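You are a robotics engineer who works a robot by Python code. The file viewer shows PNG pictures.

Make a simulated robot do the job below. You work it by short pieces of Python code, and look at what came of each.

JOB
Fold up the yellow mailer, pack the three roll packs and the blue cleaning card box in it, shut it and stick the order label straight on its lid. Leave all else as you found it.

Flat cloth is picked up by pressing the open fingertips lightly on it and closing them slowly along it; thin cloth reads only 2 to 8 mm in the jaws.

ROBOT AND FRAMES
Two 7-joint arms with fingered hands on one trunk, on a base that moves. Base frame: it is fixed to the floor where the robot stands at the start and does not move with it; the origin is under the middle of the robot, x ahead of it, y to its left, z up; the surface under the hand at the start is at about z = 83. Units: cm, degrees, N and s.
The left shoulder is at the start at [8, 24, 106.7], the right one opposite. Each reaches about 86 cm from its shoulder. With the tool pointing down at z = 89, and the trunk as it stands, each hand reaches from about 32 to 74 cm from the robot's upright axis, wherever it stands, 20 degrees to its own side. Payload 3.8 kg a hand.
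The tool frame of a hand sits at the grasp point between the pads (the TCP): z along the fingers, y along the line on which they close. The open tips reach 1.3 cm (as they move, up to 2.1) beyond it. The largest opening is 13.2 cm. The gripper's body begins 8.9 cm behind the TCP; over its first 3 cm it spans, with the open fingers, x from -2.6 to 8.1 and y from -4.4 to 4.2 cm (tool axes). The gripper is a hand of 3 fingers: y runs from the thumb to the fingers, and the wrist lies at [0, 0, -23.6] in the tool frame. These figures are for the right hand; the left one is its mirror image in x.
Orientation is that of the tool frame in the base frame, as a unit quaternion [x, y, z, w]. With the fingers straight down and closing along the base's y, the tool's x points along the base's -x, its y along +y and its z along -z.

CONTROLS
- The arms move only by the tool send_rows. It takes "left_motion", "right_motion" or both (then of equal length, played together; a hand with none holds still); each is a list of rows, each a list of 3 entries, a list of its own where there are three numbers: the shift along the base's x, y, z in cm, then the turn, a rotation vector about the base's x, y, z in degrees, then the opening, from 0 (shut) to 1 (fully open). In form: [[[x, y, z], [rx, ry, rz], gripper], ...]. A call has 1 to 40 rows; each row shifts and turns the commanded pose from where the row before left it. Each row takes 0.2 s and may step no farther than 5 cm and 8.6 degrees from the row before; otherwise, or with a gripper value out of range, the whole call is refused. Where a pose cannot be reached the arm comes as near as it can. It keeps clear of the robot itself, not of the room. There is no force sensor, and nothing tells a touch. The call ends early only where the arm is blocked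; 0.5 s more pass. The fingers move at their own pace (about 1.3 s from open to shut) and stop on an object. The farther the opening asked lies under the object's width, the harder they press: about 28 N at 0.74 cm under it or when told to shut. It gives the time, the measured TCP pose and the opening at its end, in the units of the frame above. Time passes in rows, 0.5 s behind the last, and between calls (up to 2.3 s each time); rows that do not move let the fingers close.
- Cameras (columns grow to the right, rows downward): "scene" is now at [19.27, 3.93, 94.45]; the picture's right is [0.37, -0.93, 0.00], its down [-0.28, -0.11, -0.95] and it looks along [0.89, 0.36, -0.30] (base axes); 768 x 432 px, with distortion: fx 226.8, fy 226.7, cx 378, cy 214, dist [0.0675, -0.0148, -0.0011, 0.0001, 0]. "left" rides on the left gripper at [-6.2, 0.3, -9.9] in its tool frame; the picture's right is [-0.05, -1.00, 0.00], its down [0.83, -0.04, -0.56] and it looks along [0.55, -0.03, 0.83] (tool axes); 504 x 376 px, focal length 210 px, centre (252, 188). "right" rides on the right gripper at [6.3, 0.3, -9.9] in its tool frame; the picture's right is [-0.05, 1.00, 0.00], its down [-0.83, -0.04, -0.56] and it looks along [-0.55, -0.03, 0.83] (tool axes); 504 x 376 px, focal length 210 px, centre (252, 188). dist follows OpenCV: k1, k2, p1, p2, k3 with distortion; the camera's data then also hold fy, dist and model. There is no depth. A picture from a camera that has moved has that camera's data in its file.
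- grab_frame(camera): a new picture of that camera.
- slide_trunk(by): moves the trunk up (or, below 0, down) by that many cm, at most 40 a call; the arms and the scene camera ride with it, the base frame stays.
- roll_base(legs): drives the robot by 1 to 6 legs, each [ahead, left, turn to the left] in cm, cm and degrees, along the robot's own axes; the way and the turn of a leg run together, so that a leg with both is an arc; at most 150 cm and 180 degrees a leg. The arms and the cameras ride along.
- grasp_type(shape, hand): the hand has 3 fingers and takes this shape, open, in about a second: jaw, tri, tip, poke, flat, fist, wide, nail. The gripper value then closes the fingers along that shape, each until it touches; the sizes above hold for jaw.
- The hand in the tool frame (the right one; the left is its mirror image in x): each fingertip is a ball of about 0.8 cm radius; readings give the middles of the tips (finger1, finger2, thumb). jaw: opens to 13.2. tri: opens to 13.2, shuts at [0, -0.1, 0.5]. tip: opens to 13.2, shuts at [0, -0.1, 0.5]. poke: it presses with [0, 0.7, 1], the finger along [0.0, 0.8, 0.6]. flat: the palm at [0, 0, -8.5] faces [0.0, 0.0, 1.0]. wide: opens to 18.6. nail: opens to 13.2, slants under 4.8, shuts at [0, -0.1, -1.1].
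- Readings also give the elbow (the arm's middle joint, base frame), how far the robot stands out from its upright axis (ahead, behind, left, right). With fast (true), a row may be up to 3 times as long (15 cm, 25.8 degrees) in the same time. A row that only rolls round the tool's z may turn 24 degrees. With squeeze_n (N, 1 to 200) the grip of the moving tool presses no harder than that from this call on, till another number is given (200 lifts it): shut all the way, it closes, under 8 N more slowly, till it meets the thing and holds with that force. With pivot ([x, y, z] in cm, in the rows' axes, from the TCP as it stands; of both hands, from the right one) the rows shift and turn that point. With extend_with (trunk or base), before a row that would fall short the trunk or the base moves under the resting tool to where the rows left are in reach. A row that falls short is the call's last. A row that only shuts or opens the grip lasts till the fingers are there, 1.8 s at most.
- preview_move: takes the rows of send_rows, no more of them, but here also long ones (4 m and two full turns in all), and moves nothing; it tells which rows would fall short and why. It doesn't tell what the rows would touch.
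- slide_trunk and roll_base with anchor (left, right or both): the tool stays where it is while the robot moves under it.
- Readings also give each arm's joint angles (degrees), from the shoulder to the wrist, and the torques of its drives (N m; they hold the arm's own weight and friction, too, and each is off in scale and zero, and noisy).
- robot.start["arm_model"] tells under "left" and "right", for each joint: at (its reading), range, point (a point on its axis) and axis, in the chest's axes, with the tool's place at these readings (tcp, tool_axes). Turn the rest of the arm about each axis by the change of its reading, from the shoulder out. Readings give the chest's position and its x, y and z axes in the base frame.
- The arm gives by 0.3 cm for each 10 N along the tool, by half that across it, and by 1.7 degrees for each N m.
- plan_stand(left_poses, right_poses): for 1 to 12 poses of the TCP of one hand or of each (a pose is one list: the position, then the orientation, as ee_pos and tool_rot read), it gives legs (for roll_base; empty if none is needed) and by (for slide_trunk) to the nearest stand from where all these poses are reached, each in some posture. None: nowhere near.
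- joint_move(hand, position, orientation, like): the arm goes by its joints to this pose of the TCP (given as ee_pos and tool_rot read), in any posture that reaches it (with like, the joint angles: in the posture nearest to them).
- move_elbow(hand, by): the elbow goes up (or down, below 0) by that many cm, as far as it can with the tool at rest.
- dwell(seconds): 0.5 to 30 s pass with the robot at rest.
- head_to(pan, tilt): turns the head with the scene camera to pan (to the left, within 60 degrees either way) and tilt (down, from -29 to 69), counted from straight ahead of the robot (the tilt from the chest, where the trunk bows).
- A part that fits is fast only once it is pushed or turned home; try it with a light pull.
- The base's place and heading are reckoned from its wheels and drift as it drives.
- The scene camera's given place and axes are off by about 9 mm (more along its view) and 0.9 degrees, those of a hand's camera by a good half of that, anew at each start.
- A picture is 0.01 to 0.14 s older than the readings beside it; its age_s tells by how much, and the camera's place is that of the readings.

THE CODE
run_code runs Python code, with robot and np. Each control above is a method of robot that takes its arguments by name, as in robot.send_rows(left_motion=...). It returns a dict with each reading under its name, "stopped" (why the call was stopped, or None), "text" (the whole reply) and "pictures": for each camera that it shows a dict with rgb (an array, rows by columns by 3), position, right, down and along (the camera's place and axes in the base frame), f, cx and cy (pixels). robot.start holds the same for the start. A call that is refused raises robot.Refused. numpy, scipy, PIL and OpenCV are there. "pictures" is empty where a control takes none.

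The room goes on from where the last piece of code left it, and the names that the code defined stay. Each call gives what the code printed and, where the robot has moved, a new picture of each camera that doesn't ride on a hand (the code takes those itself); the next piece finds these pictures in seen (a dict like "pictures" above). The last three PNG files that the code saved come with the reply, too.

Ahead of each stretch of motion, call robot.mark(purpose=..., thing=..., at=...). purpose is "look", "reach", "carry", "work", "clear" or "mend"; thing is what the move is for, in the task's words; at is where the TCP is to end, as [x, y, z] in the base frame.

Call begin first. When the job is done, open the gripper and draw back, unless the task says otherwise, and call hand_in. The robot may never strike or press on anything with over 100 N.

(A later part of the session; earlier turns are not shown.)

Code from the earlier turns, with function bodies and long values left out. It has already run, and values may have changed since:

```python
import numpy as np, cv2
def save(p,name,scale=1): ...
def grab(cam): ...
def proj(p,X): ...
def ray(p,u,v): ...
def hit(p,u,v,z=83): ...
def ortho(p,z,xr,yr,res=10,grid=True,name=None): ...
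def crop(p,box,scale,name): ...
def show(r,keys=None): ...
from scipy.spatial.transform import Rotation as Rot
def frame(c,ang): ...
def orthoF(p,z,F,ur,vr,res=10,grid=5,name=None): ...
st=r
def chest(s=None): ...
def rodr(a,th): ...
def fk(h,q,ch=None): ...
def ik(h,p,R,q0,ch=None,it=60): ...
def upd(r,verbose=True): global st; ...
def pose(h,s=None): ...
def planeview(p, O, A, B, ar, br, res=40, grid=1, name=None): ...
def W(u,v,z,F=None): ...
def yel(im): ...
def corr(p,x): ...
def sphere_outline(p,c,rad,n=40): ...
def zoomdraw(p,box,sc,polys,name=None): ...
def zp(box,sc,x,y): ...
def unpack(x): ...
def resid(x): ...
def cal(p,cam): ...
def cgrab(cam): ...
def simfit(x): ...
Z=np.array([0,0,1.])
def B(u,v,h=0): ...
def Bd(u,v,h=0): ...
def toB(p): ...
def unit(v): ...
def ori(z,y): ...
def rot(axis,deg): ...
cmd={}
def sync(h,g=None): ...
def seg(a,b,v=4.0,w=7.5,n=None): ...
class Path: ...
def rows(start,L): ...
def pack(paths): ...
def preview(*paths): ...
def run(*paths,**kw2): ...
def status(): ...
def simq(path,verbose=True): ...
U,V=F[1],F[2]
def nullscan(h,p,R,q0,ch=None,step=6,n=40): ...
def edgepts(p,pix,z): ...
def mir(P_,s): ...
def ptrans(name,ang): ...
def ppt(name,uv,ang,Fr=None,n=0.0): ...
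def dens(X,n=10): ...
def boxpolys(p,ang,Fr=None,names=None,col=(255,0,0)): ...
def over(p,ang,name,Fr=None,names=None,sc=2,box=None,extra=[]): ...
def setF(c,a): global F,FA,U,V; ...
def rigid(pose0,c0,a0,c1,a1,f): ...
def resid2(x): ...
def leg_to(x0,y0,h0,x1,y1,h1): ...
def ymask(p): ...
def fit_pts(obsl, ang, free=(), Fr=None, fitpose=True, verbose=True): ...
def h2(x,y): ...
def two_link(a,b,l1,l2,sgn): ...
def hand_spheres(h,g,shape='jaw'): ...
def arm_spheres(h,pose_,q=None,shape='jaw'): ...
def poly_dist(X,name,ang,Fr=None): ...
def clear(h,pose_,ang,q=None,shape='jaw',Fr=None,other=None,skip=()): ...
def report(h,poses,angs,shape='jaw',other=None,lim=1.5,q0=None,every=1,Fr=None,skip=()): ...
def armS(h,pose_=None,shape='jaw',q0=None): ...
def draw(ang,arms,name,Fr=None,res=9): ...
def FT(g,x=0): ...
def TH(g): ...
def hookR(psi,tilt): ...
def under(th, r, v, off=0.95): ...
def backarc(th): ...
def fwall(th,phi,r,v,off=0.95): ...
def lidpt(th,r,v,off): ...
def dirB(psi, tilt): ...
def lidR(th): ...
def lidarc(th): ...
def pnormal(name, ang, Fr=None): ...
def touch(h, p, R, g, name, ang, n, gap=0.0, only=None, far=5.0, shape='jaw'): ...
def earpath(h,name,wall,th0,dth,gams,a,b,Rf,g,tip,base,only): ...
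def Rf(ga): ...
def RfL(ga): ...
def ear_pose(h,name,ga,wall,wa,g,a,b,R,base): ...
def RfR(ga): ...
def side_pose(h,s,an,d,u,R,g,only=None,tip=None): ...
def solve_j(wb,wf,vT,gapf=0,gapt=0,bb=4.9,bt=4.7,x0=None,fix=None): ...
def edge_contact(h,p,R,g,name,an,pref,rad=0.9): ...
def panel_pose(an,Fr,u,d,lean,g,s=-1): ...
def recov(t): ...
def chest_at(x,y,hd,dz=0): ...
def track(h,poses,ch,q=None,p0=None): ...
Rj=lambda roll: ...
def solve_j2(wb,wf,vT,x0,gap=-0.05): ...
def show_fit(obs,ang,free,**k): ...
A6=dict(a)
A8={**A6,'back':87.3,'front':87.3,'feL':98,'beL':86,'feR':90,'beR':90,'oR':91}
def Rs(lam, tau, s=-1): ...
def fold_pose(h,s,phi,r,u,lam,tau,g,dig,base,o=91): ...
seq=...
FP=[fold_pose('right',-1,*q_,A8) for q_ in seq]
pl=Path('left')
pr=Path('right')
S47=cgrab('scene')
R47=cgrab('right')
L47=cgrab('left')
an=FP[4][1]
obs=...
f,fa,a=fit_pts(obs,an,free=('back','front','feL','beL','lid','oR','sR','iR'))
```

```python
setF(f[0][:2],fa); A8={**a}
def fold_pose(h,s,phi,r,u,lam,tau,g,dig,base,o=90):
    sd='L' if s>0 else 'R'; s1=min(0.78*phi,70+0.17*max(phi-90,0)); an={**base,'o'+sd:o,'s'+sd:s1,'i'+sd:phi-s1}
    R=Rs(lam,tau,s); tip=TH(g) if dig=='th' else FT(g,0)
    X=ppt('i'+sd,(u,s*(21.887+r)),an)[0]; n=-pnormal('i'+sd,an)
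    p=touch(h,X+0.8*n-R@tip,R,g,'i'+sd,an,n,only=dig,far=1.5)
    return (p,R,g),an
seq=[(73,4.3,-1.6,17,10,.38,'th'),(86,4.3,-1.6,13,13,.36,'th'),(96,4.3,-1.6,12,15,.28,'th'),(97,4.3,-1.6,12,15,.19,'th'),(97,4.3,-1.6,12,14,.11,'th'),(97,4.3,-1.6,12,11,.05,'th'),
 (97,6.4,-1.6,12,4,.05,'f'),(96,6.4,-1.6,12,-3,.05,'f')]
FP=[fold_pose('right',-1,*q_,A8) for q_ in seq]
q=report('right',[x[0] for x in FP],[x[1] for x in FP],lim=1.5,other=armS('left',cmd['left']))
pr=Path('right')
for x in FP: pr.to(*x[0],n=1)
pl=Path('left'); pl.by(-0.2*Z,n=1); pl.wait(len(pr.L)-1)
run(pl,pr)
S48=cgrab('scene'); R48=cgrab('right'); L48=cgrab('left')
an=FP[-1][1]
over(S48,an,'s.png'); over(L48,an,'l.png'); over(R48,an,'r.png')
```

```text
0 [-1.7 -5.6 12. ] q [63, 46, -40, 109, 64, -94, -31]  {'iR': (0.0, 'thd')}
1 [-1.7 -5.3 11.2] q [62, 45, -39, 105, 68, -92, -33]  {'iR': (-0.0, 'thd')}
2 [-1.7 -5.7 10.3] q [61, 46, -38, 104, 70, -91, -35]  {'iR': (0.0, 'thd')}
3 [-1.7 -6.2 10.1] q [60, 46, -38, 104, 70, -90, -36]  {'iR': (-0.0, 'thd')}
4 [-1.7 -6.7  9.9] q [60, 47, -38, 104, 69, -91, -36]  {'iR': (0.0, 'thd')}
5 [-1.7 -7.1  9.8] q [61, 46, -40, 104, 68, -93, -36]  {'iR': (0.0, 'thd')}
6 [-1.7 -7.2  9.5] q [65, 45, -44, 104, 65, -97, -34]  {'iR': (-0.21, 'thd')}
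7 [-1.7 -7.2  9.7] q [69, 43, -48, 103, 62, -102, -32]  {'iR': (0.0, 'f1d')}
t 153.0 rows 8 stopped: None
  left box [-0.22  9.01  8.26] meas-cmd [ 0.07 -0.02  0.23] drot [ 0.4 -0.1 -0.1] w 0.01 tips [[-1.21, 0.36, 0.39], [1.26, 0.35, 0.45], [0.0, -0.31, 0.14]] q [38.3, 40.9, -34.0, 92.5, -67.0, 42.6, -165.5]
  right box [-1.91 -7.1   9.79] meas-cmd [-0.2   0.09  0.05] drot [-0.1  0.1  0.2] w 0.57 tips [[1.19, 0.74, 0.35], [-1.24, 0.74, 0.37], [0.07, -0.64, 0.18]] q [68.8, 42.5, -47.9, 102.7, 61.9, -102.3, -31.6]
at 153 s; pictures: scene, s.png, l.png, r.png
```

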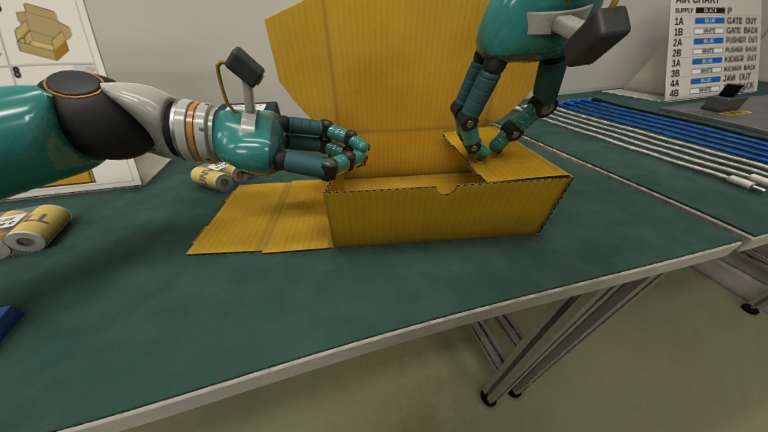

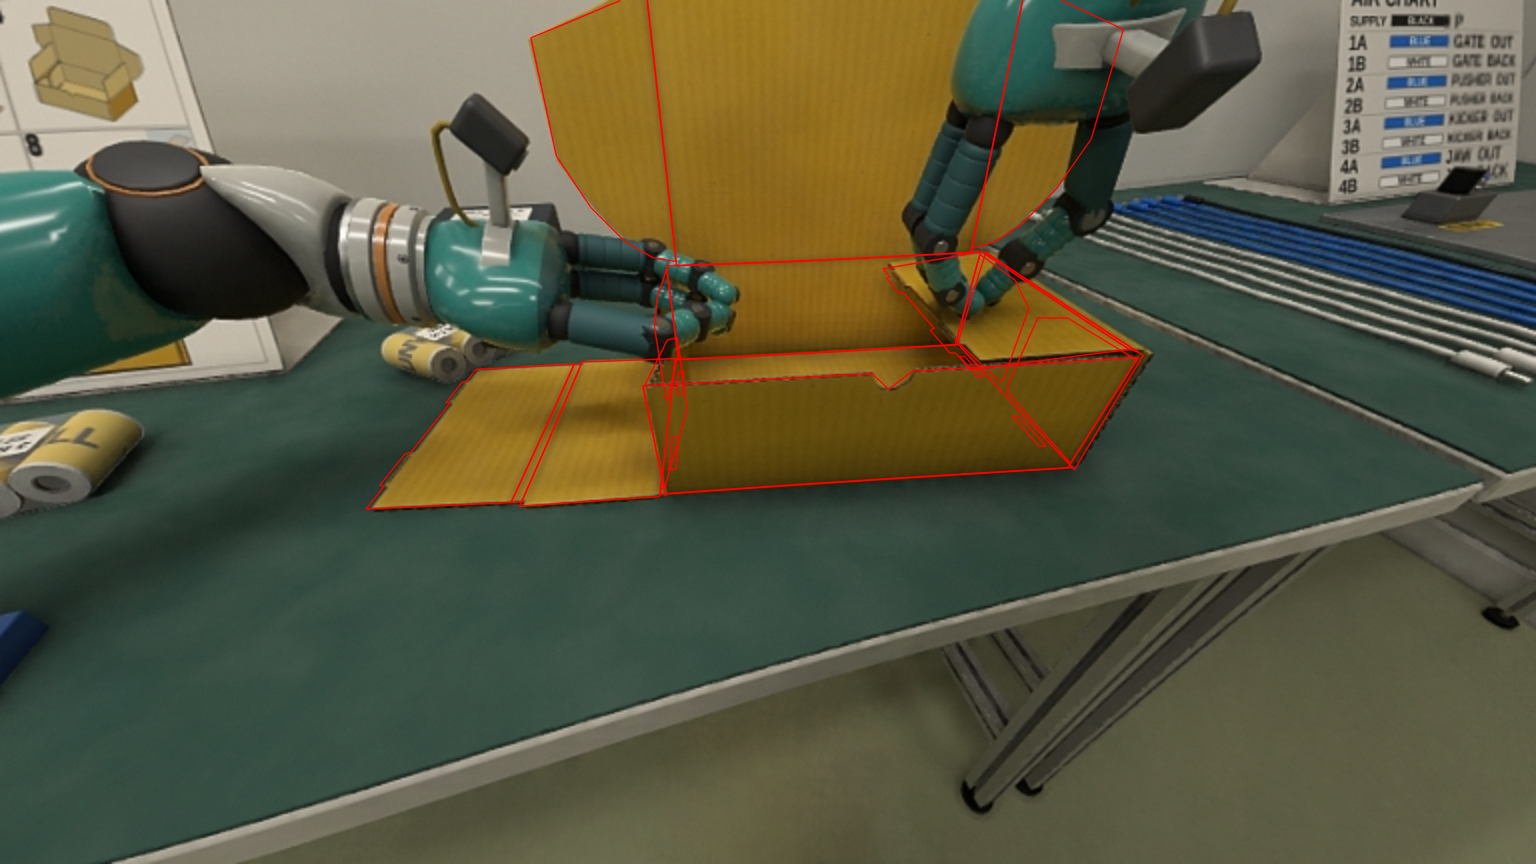

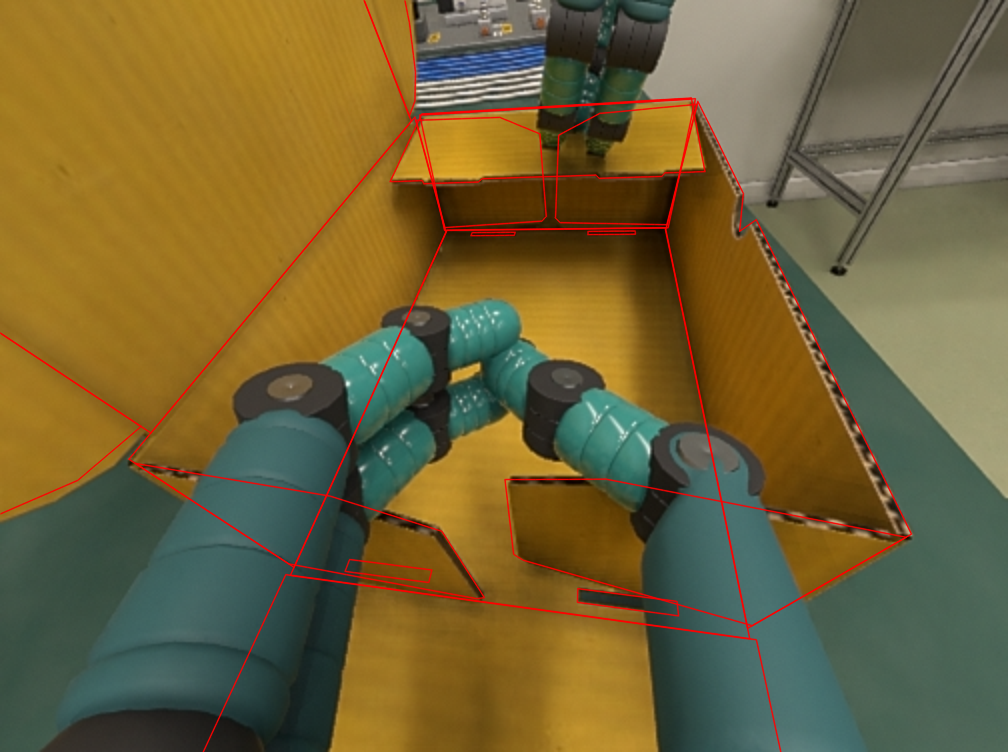

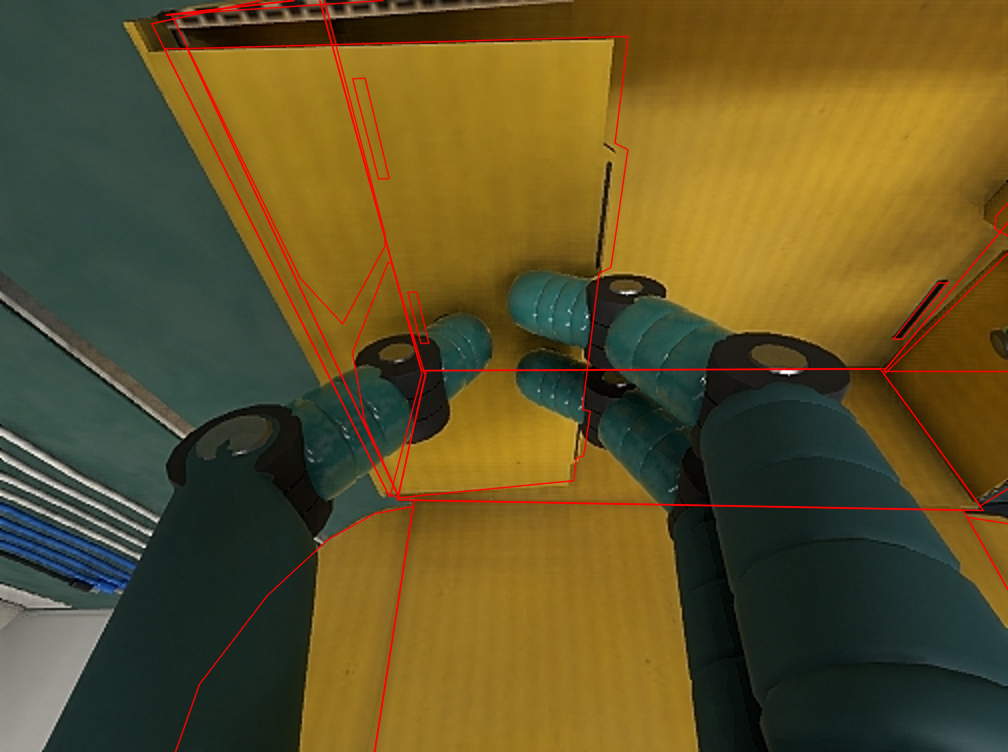

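```python
def fold2(h,s,phi,r,u,lam,tau,vth,base,o=89):
    g=0.3
    for i in range(6):
        ps,an=fold_pose(h,s,phi,r,u,lam,tau,g,'f',base,o)
        v=s*toB(ps[0]+ps[1]@TH(g))[1]; g=max(0,g+(vth-v)/13.2)
    return ps,an
FP=[fold_pose('right',-1,95,6.55,-1.6,12,t,g,'f',A8,88) for t,g in ((-6,.17),(-8,.3),(-8,.43),(-7,.55))]
FP+=[fold2('right',-1,*q_,A8) for q_ in ((107,6.5,-1.6,12,-5,15.0),(120,6.3,-1.6,12,-2,14.6),(133,6.0,-1.6,12,0,14.35),(145,5.7,-1.6,12,0,14.25),(155,5.4,-1.6,12,0,14.2),(165,5.2,-1.6,12,0,14.15))]
q=report('right',[x[0] for x in FP],[x[1] for x in FP],lim=1.2,other=armS('left',cmd['left']),skip=('feR','beR'))
for (p,R,g),an in FP: print(round(g,2),toB(p+R@TH(g)).round(1),toB(p+R@FT(g,1.2)).round(1))
```

```text
0 [-1.7 -8.1 10.2] q [70, 43, -49, 103, 61, -104, -32]  {'iR': (0.0, 'f1d')}
1 [-1.7 -9.  10.4] q [70, 43, -50, 103, 61, -105, -32]  {'sR': (1.01, 'thd'), 'iR': (0.0, 'f1d')}
2 [-1.7 -9.8 10.5] q [70, 45, -49, 103, 61, -105, -33]  {'sR': (1.05, 'thd'), 'iR': (0.0, 'f1d')}
3 [ -1.7 -10.6  10.6] q [69, 46, -48, 104, 62, -104, -34]  {'iR': (0.0, 'f1d')}
4 [ -1.7 -10.5   8.9] q [67, 46, -48, 103, 61, -101, -35]  {'oR': (0.79, 'thd'), 'sR': (0.84, 'thd'), 'iR': (-0.0, 'f1d')}
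5 [ -1.7 -10.6   7.2] q [64, 47, -47, 103, 61, -97, -36]  {'oR': (0.34, 'thd'), 'sR': (0.43, 'thd'), 'iR': (0.0, 'f1d')}
6 [ -1.7 -10.9   5.9] q [62, 48, -47, 103, 61, -94, -37]  {'oR': (0.14, 'thd'), 'sR': (0.62, 'thd'), 'iR': (-0.0, 'f1d')}
7 [ -1.7 -11.3   5.1] q [61, 48, -47, 103, 61, -93, -37]  {'oR': (0.05, 'thd'), 'sR': (1.09, 'thm'), 'iR': (-0.0, 'f1d')}
8 [ -1.7 -11.7   4.6] q [60, 48, -47, 102, 60, -93, -38]  {'oR': (0.01, 'thd'), 'iR': (0.0, 'f1d')}
9 [ -1.7 -12.2   4.3] q [60, 49, -47, 102, 60, -92, -39]  {'oR': (-0.03, 'thd'), 'iR': (-0.0, 'f1d')}
0.17 [ -1.6 -10.1  10. ] [-2.8 -6.2  9.3]
0.3 [ -1.6 -11.8  10.4] [-2.8 -6.3  9.3]
0.43 [ -1.6 -13.5  10.6] [-2.8 -6.3  9.3]
0.55 [ -1.6 -15.1  10.7] [-2.8 -6.2  9.3]
0.55 [ -1.6 -15.    8.8] [-2.8 -6.1  7.8]
0.48 [ -1.6 -14.6   6.9] [-2.8 -6.6  6.3]
0.4 [ -1.6 -14.4   5.5] [-2.8 -7.4  5.2]
0.32 [ -1.6 -14.3   4.6] [-2.8 -8.4  4.3]
0.24 [ -1.6 -14.2   4.2] [-2.8 -9.3  3.9]
0.17 [ -1.6 -14.2   3.8] [ -2.8 -10.2   3.5]
at 153 s; pictures: none, as the robot has not moved
```

```python
pr=Path('right')
for i,x in enumerate(FP): pr.to(*x[0],n=1)
run(pr)
S49=cgrab('scene'); R49=cgrab('right'); L49=cgrab('left')
an=FP[-1][1]
over(S49,an,'s.png'); over(L49,an,'l.png'); over(R49,an,'r.png')
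```

```text
t 155.8 rows 10 stopped: None
  left box [-0.13  9.    8.52] meas-cmd [ 0.16 -0.03  0.49] drot [ 0.3 -0.  -0.3] w 0.01 tips [[-1.21, 0.36, 0.39], [1.26, 0.35, 0.45], [0.0, -0.31, 0.14]] q [38.4, 41.0, -33.9, 92.7, -67.0, 42.5, -165.3]
  right box [ -1.84 -11.99   4.44] meas-cmd [-0.14  0.17  0.16] drot [0.1 0.1 0.1] w 4.32 tips [[1.19, 3.6, 0.51], [-1.18, 3.23, 0.47], [-0.01, -2.35, 0.29]] q [62.7, 51.0, -51.5, 102.7, 63.0, -89.0, -36.5]
at 156 s; pictures: scene, s.png, l.png, r.png
```

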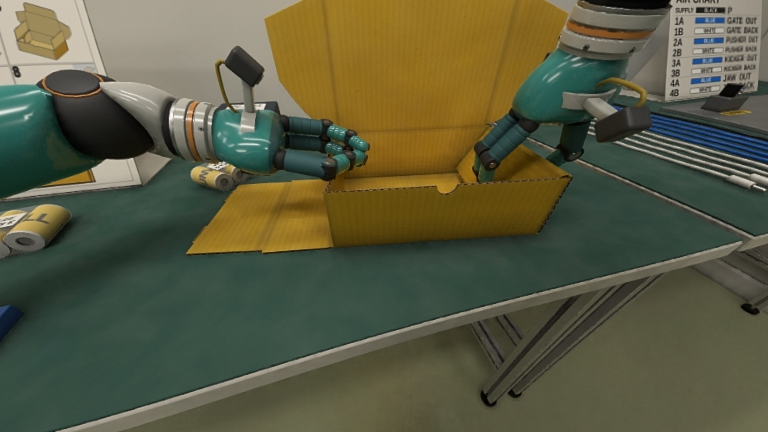

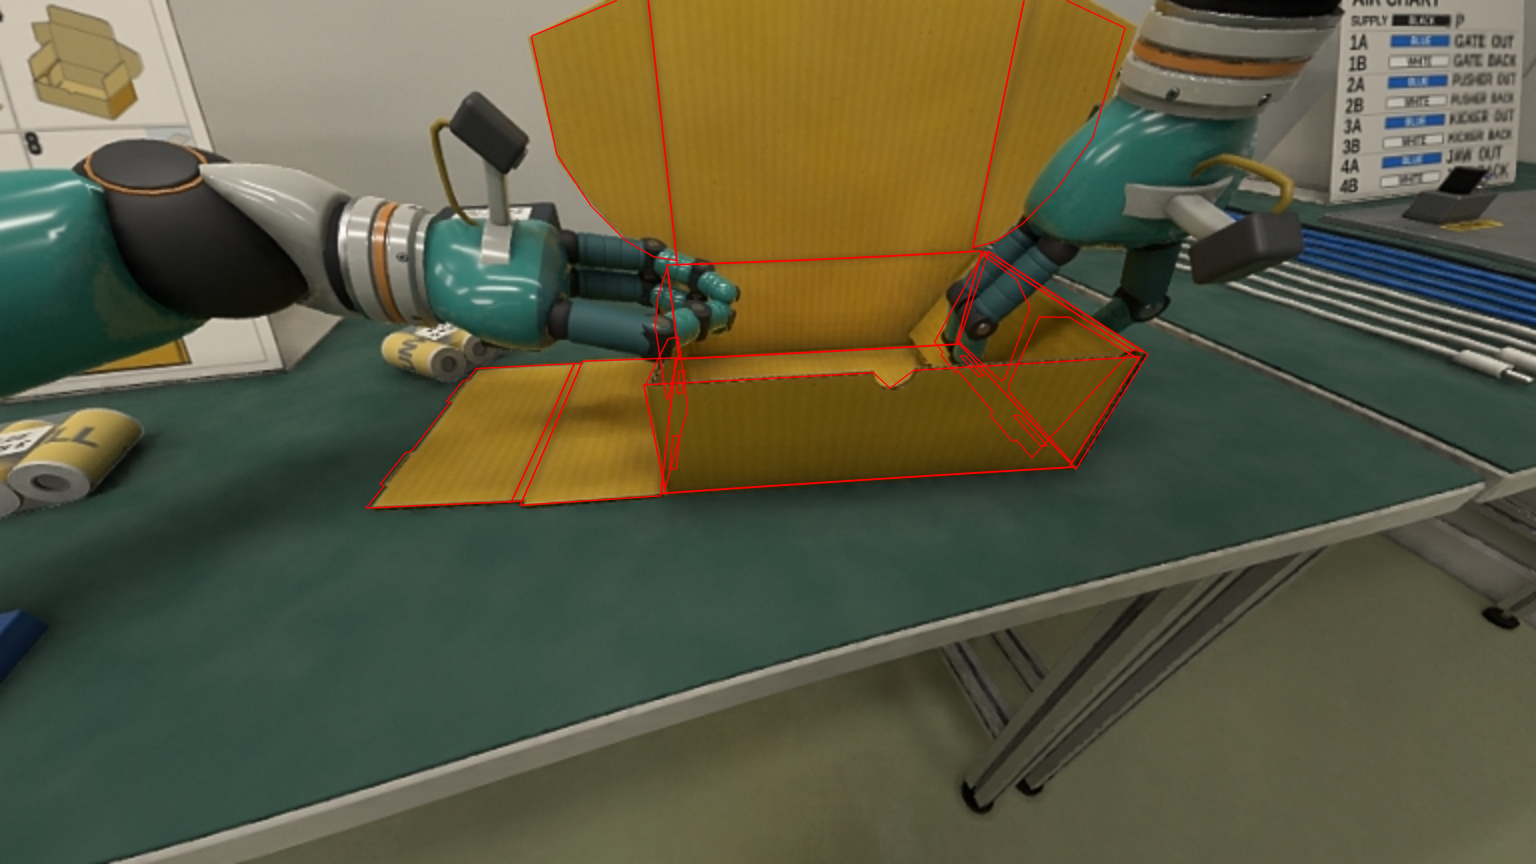

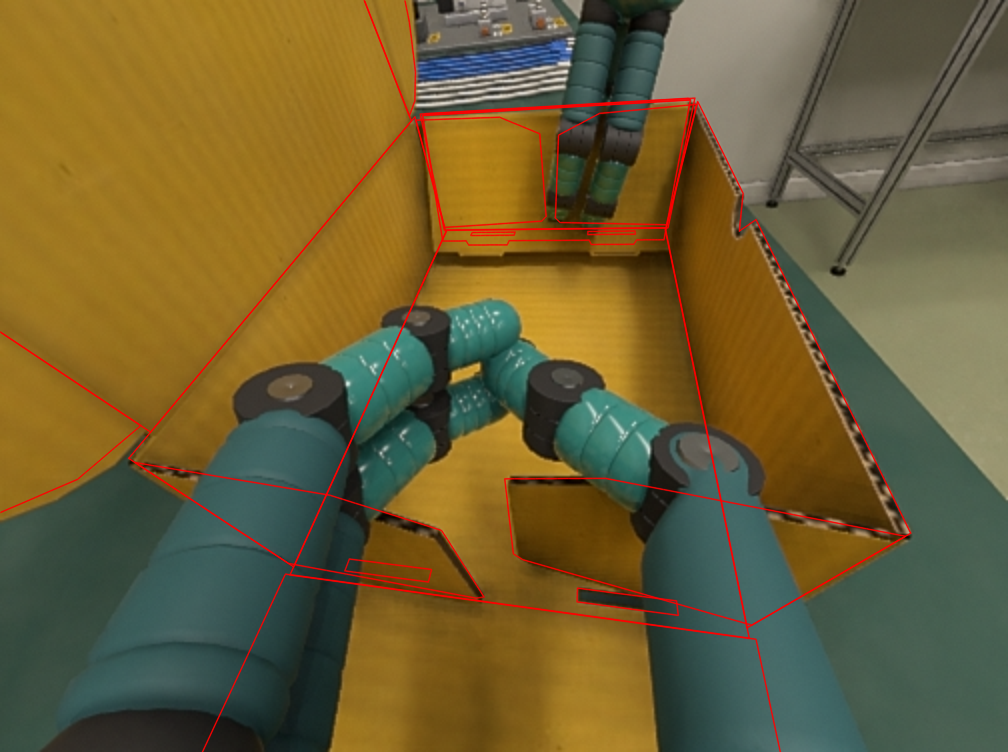

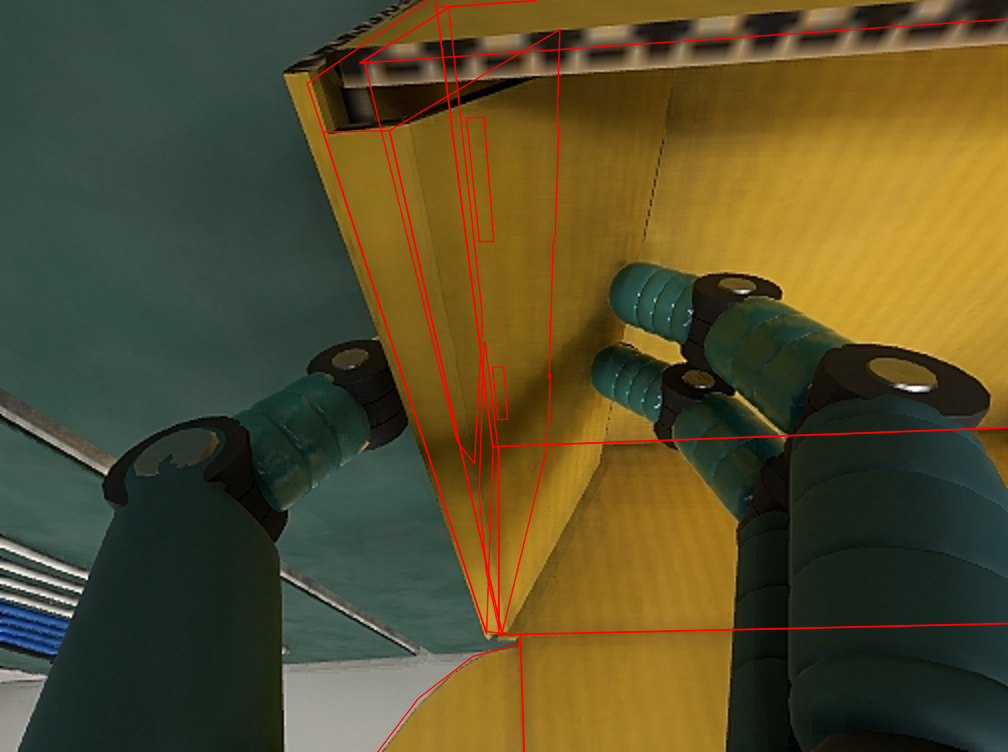

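```python
pr=Path('right'); Rr=cmd['right'][1]
pr.to(B(-1.7,-12.85,3.9),Rr,0.0,n=3); pr.wait(3)
robot.mark(purpose='work',thing='right inner wall of the yellow mailer: press it out against the ears',at=pr.L[-1][0].tolist())
r=run(pr,squeeze_n=25)
S50=cgrab('scene'); R50=cgrab('right'); L50=cgrab('left')
an={**A8,'oR':90,'sR':90,'iR':90}
over(L50,an,'l.png'); over(R50,an,'r.png'); zoomdraw(L50,(190,30,380,150),7,[],'z.png')
```

```text
t 158.2 rows 6 stopped: None
  left box [-0.13  9.01  8.52] meas-cmd [ 0.16 -0.02  0.49] drot [ 0.3 -0.  -0.3] w 0.01 tips [[-1.21, 0.36, 0.39], [1.26, 0.35, 0.45], [0.0, -0.31, 0.14]] q [38.4, 41.0, -33.9, 92.6, -67.0, 42.5, -165.4]
  right box [ -1.75 -12.66   4.06] meas-cmd [-0.05  0.19  0.16] drot [-0.  -0.1  0.1] w 2.32 tips [[1.28, 2.24, 0.51], [-1.28, 2.24, 0.5], [-0.03, -1.34, 0.14]] q [62.1, 51.8, -51.3, 102.6, 63.1, -88.3, -37.4]
at 158 s; pictures: scene, l.png, r.png, z.png
```

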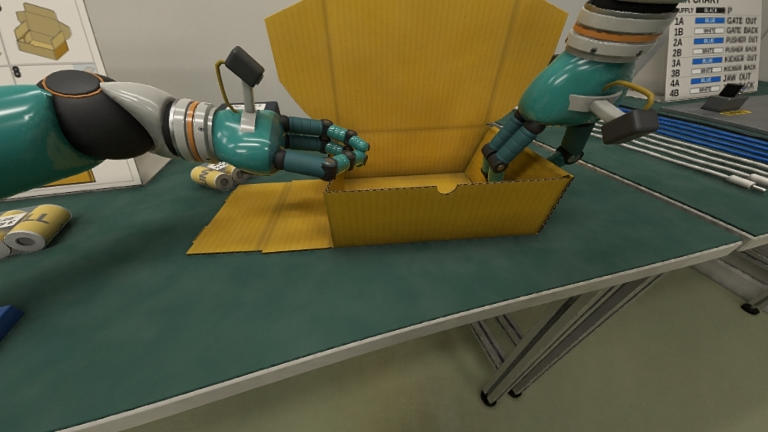

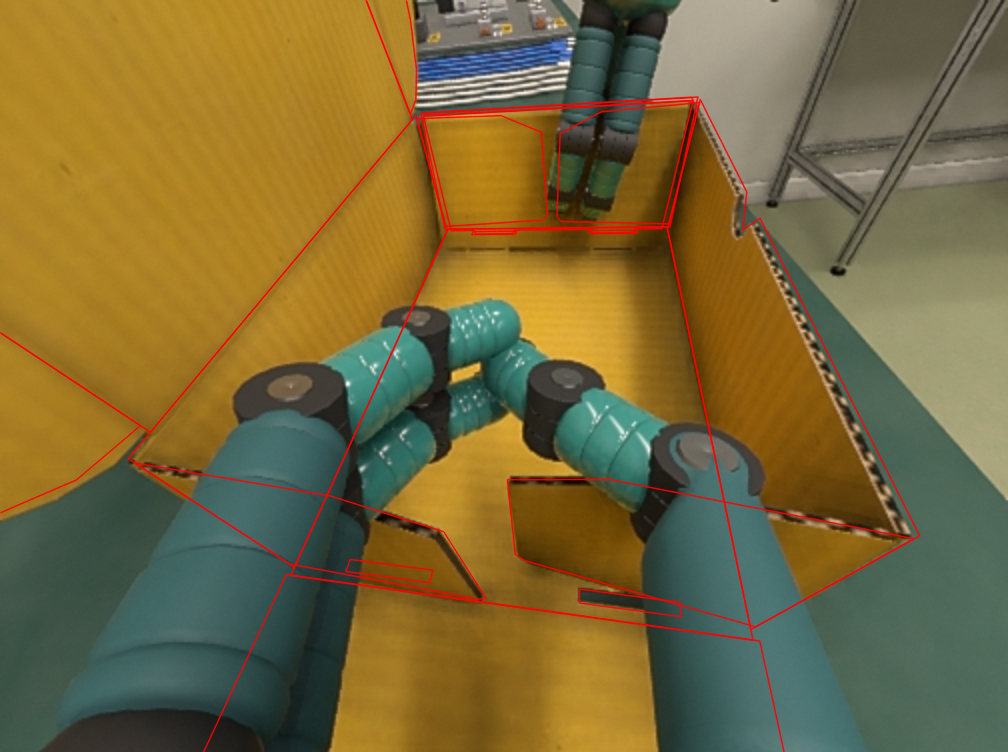

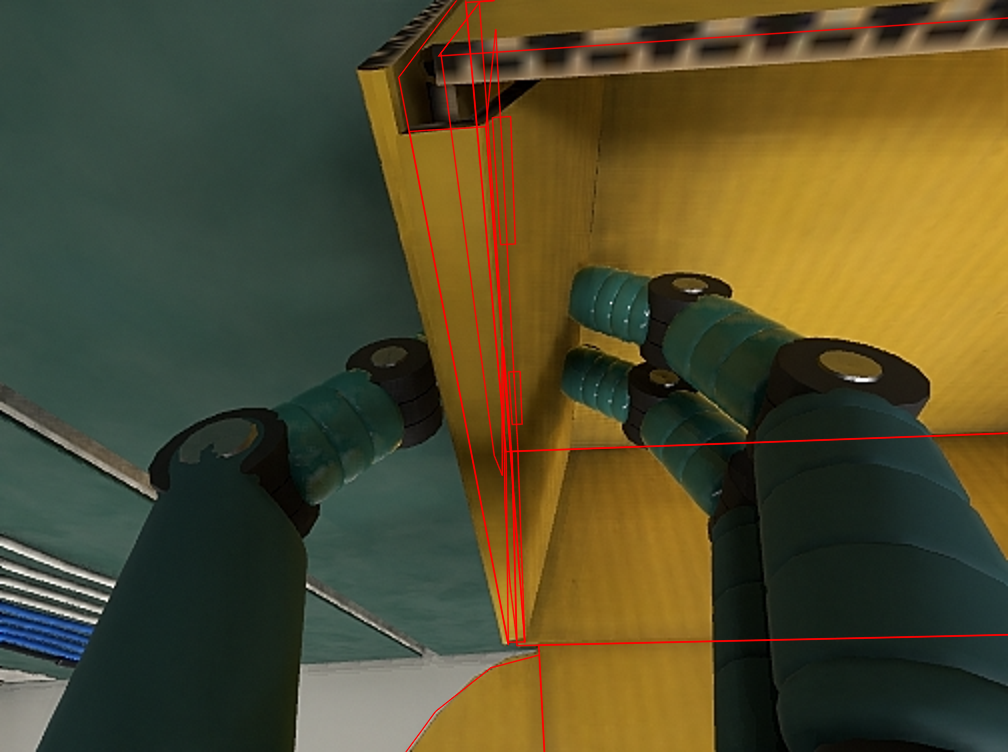

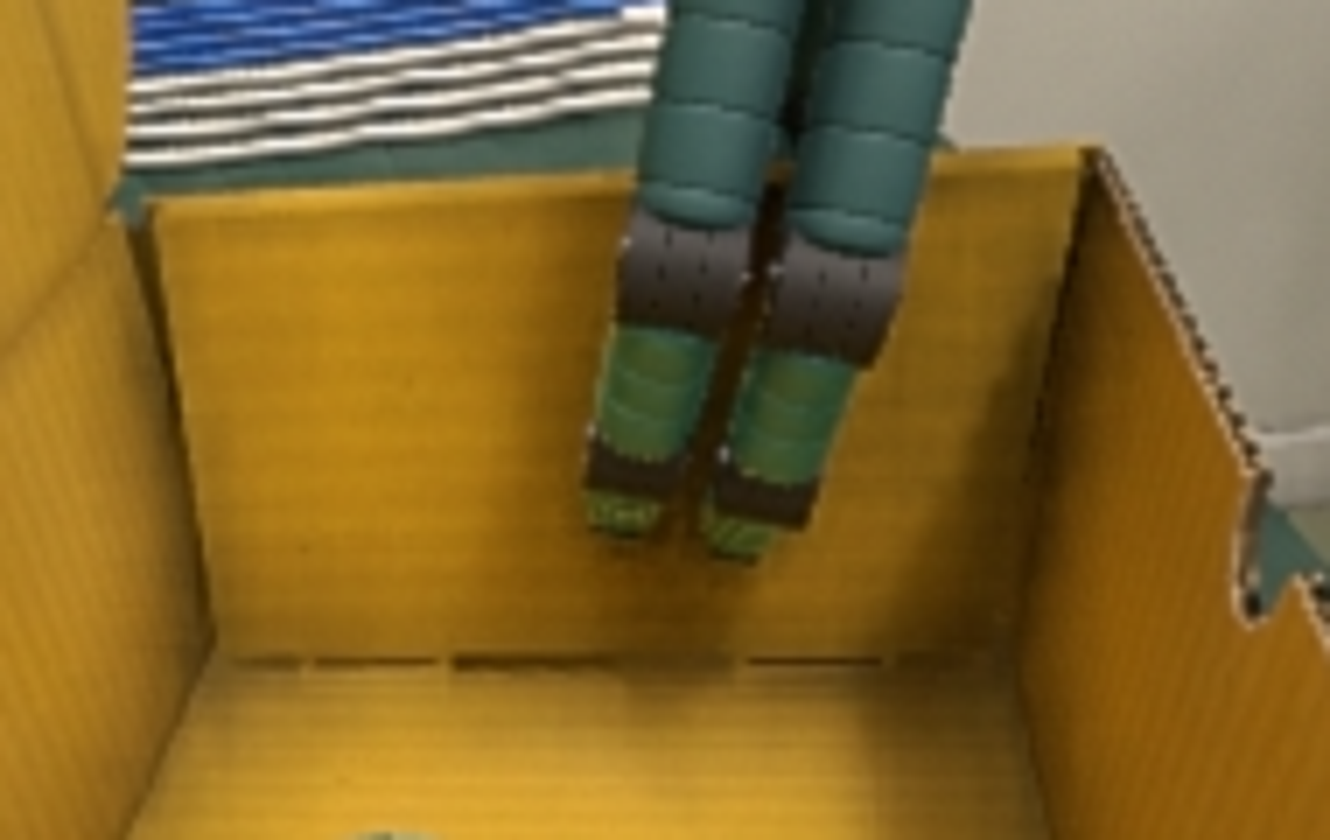

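```python
R51=cgrab('right'); L51=cgrab('left')
obs=[(R51,'iR',(-7.88,-29.87),h2(601,80)),(R51,'iR',(7.88,-29.87),h2(569,450)),(R51,'sR',(-8.18,-21.887),h2(470,128)),(R51,'sR',(-8.18,-21.285),h2(405,133)),(R51,'oR',(-8.534,-21.285),h2(375,69)),(R51,'iR',(8.18,-21.887),h2(522,643)),
 (L51,'iR',(7.88,-29.87),(190+218/7,30+657/7)),(L51,'iR',(-7.88,-29.87),(190+1005/7,30+655/7)),(L51,'iR',(8.18,-21.887),(190+155/7,30+212/7)),(L51,'iR',(-8.18,-21.887),(190+1082/7,30+160/7))]
f,fa,a=fit_pts(obs[1:],{**A8,'oR':89,'sR':90,'iR':75},free=('oR','sR','iR'),fitpose=False)
print([toB(x).round(2) for x in ppt('iR',[(0,-21.887),(0,-29.87),(4,-30.17)],a)])
over(R51,a,'r.png'); zoomdraw(L51,(190,30,380,150),7,[],'z.png'); print(st['right_joint torques'])
```

```text
du,dv,da [0. 0. 0.] {'oR': np.float64(89.3), 'sR': np.float64(106.9), 'iR': np.float64(54.9)} res [ 0.2  0.8  0.2 -3.3 -4.6 -0.4  4.6  4.4 -0.7 -3.5 -0.2 -2.  -0.9 -2.1
 -0.3 -1.6  1.  -1.7]
[array([  0.  , -12.63,   8.23]), array([  0.  , -10.03,   0.68]), array([ 4.  , -9.94,  0.4 ])]
[12.57, 7.51, 5.32, 2.23, -0.23, -0.58, 0.13]
at 158 s; pictures: r.png, z.png
```

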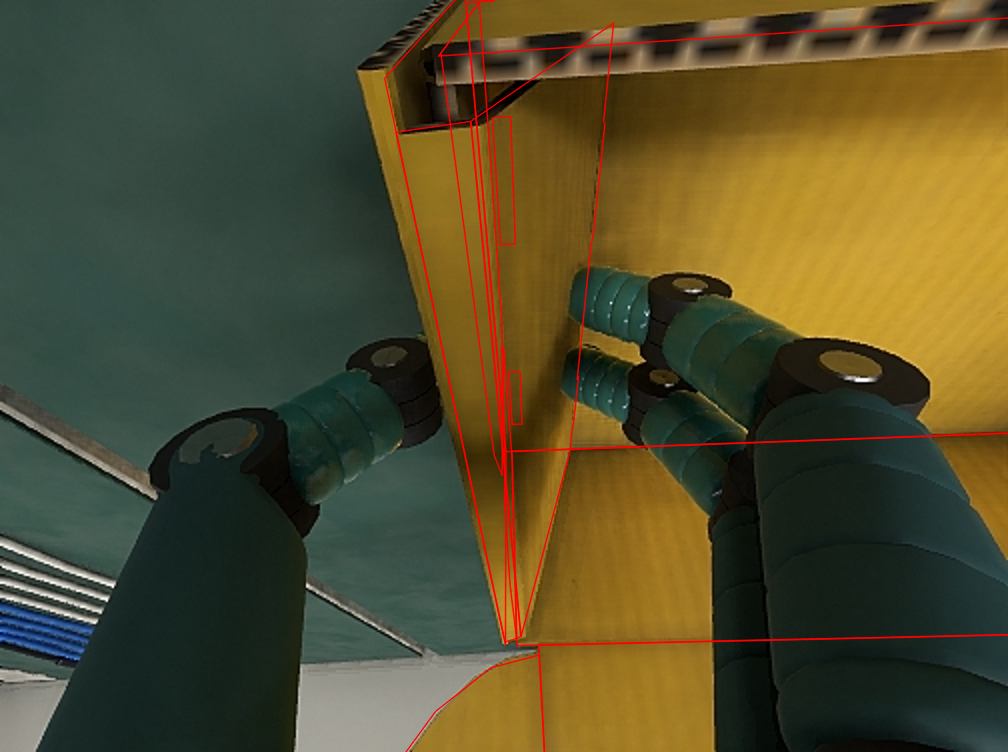

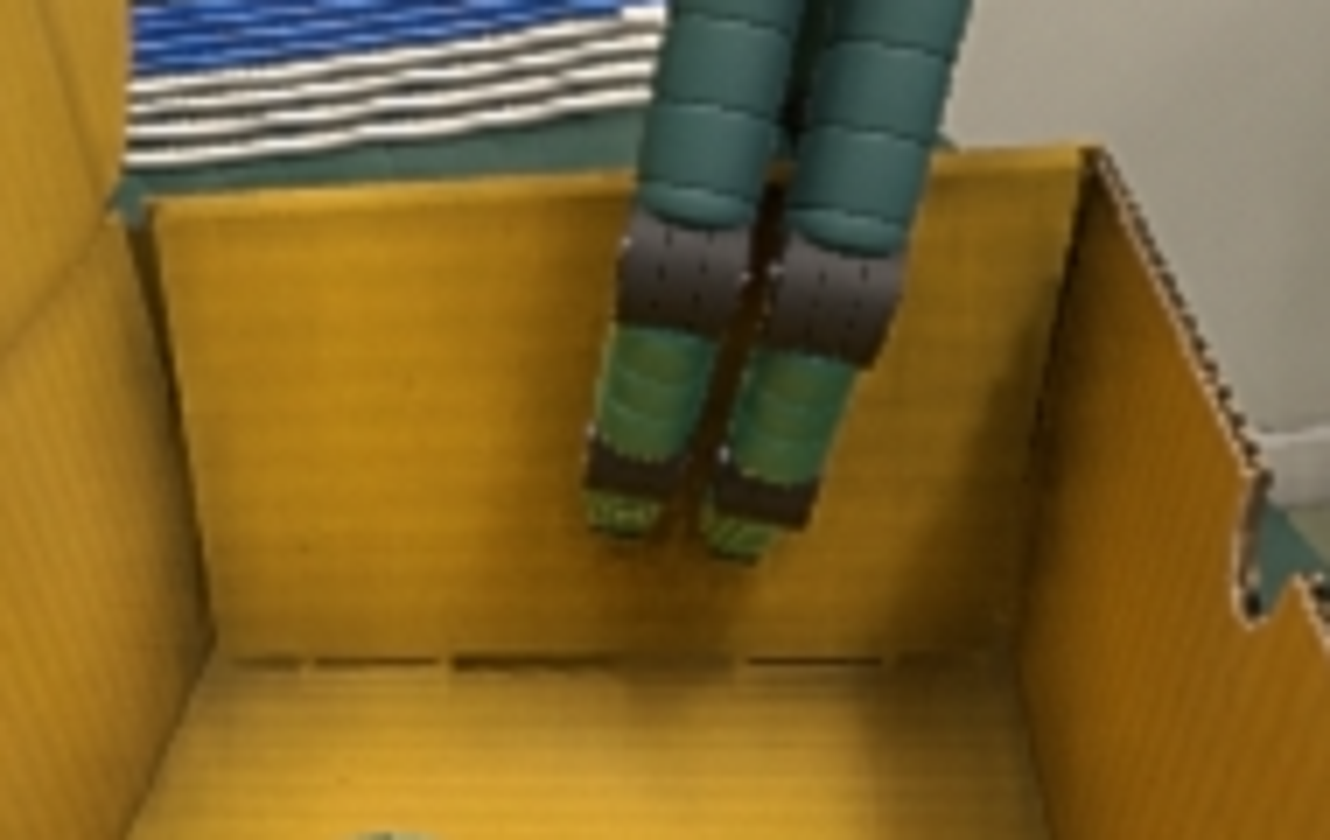

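```python
p,Rr,_=cmd['right']; piv=p+Rr@np.array([0,-0.6,0.3]); Rt=rot(U,15)
print((Rt@Rr)[:,2]@np.array([U,V,Z]).T)
pr=Path('right'); pr.to(piv+Rt@(p-piv)+Bd(0,-0.1,0.05),Rt@Rr,0.0,n=4); pr.wait(2)
r=run(pr,squeeze_n=200)
R52=cgrab('right'); L52=cgrab('left')
over(R52,{**A8,'oR':90,'sR':90,'iR':90},'r.png'); zoomdraw(L52,(190,30,380,150),7,[],'z.png')
```

```text
[ 0.20791169  0.25316323 -0.94481803]
t 159.6 rows 6 stopped: None
  left box [-0.09  8.97  8.51] meas-cmd [ 0.19 -0.06  0.48] drot [ 0.3 -0.  -0.3] w 0.01 tips [[-1.21, 0.36, 0.39], [1.26, 0.35, 0.45], [0.0, -0.31, 0.14]] q [38.3, 40.9, -34.0, 92.4, -66.9, 42.7, -165.6]
  right box [ -1.83 -13.07   4.07] meas-cmd [-0.13 -0.02 -0.03] drot [-0.3  0.1 -0.1] w 1.48 tips [[1.21, 1.46, 0.35], [-1.18, 1.46, 0.41], [-0.01, -0.57, 0.09]] q [55.3, 56.6, -44.6, 101.1, 73.6, -77.0, -44.7]
at 160 s; pictures: scene, r.png, z.png
```

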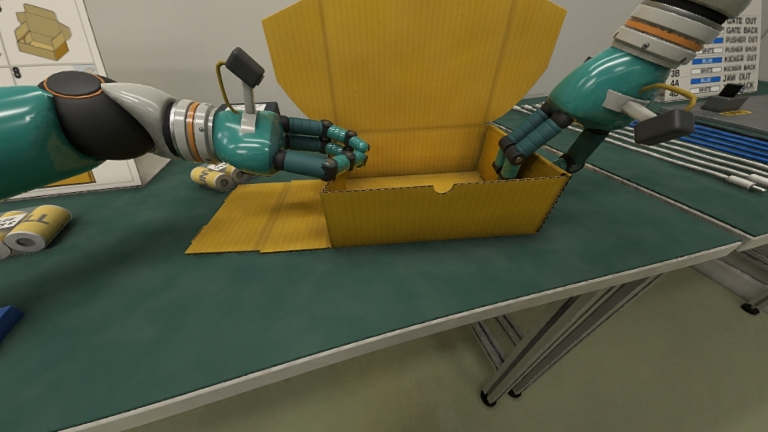

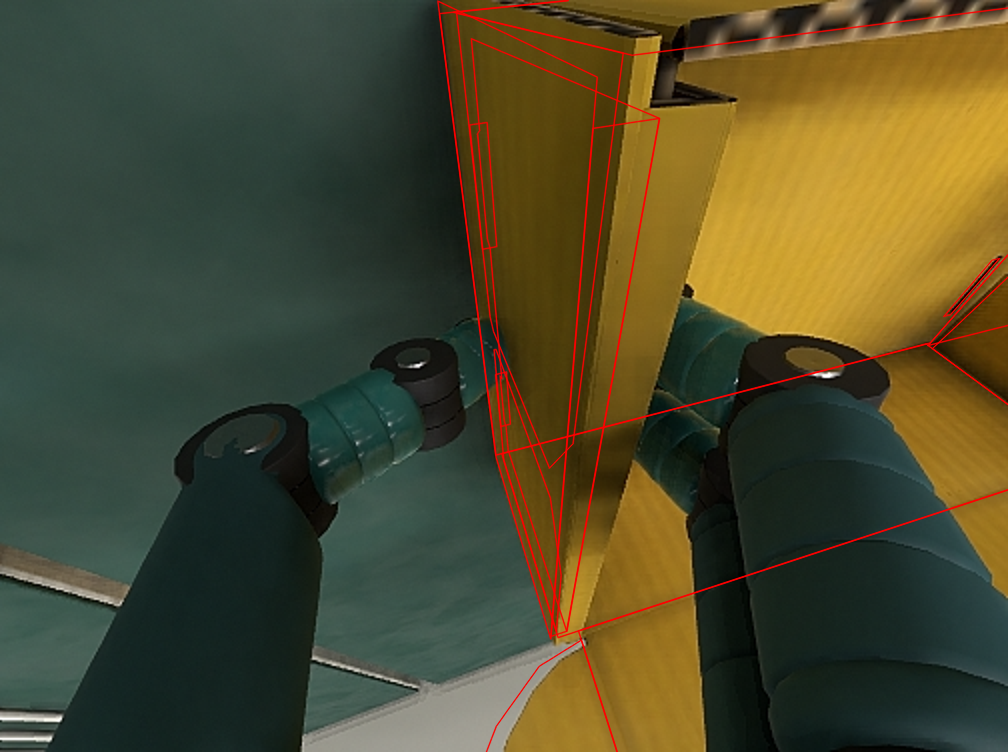

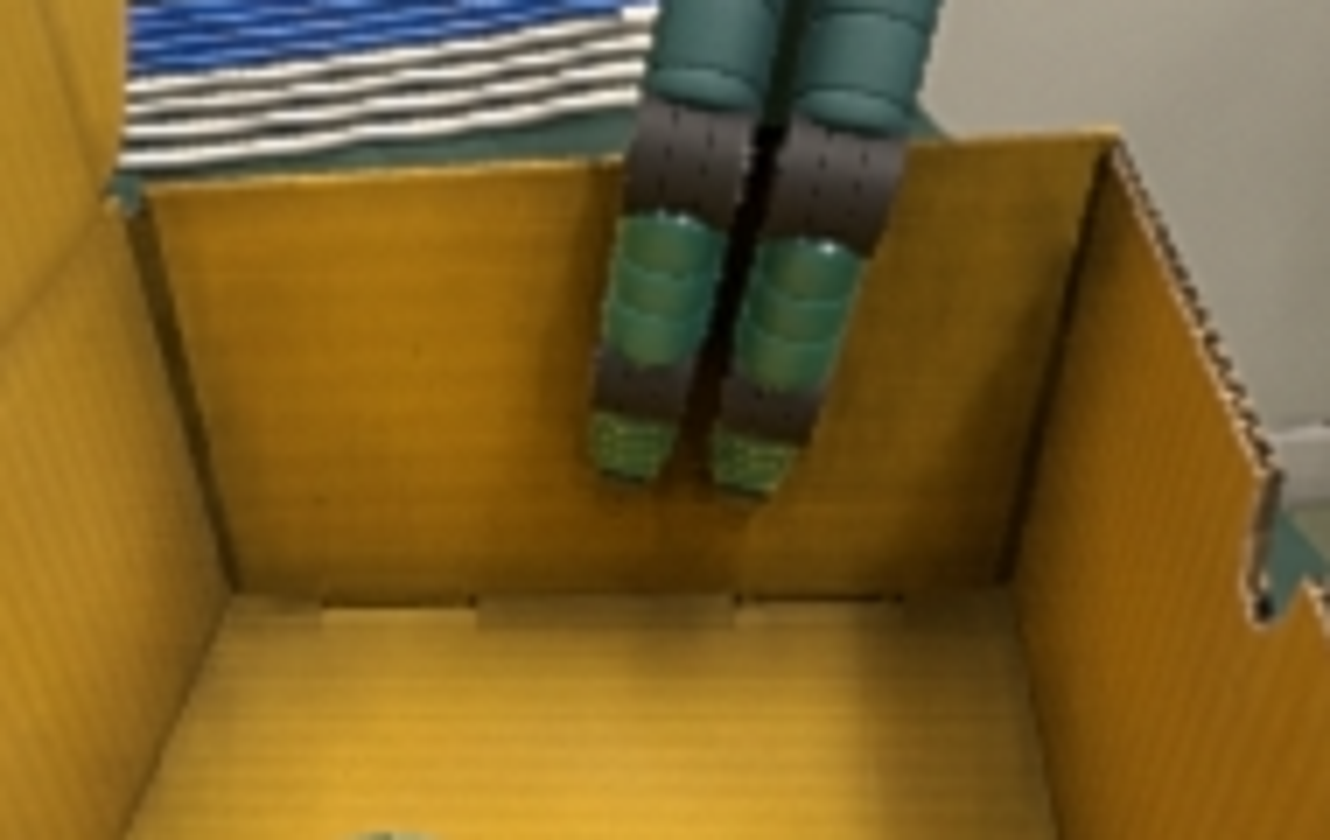

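```python
pr=Path('right'); pr.to(B(-1.7,-12.9,3.25),Rs(12,-2),0.0,n=4); pr.wait(1)
robot.mark(purpose='work',thing='right inner wall of the yellow mailer: press it down into the slots',at=pr.L[-1][0].tolist())
r=run(pr); print(r['text'][-400:])
R53=cgrab('right'); L53=cgrab('left')
over(R53,{**A8,'oR':90,'sR':90,'iR':90},'r.png'); zoomdraw(L53,(190,30,380,150),7,[],'z.png')
```

```text
t 160.9 rows 5 stopped: None
  left box [-0.13  8.98  8.49] meas-cmd [ 0.16 -0.05  0.46] drot [ 0.3 -0.  -0.3] w 0.01 tips [[-1.21, 0.36, 0.39], [1.26, 0.35, 0.45], [0.0, -0.31, 0.14]] q [38.3, 40.8, -34.0, 92.1, -66.8, 42.7, -165.7]
  right box [ -1.81 -12.95   3.91] meas-cmd [-0.11 -0.05  0.66] drot [-0.  -0.3  0.1] w 1.43 tips [[1.22, 1.3, 0.17], [-1.17, 1.29, 0.3], [-0.04, -0.79, 0.12]] q [63.0, 51.6, -53.4, 102.5, 61.7, -88.6, -36.6]
, 0.5, 0.56, 0.1]
right_elbow: [9.34, -33.9, 108.44]
right joints allow a turn about the tool's z of: [230.0, -140.0]
trunk travel left (down, up): [-47.4, 0.7]
robot x, y, heading: [-13.29, 11.63, -6.5]
stands out: [54.0, 28.0, 49.6, 50.0]
chest position: [-14.5, 11.78, 117.83]
chest axes: [[0.9817, -0.1113, -0.1544], [0.1126, 0.9936, 0.0001], [0.1534, -0.0175, 0.988]]
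head pan, tilt: [0.0, 38.1]
at 161 s; pictures: scene, r.png, z.png
```

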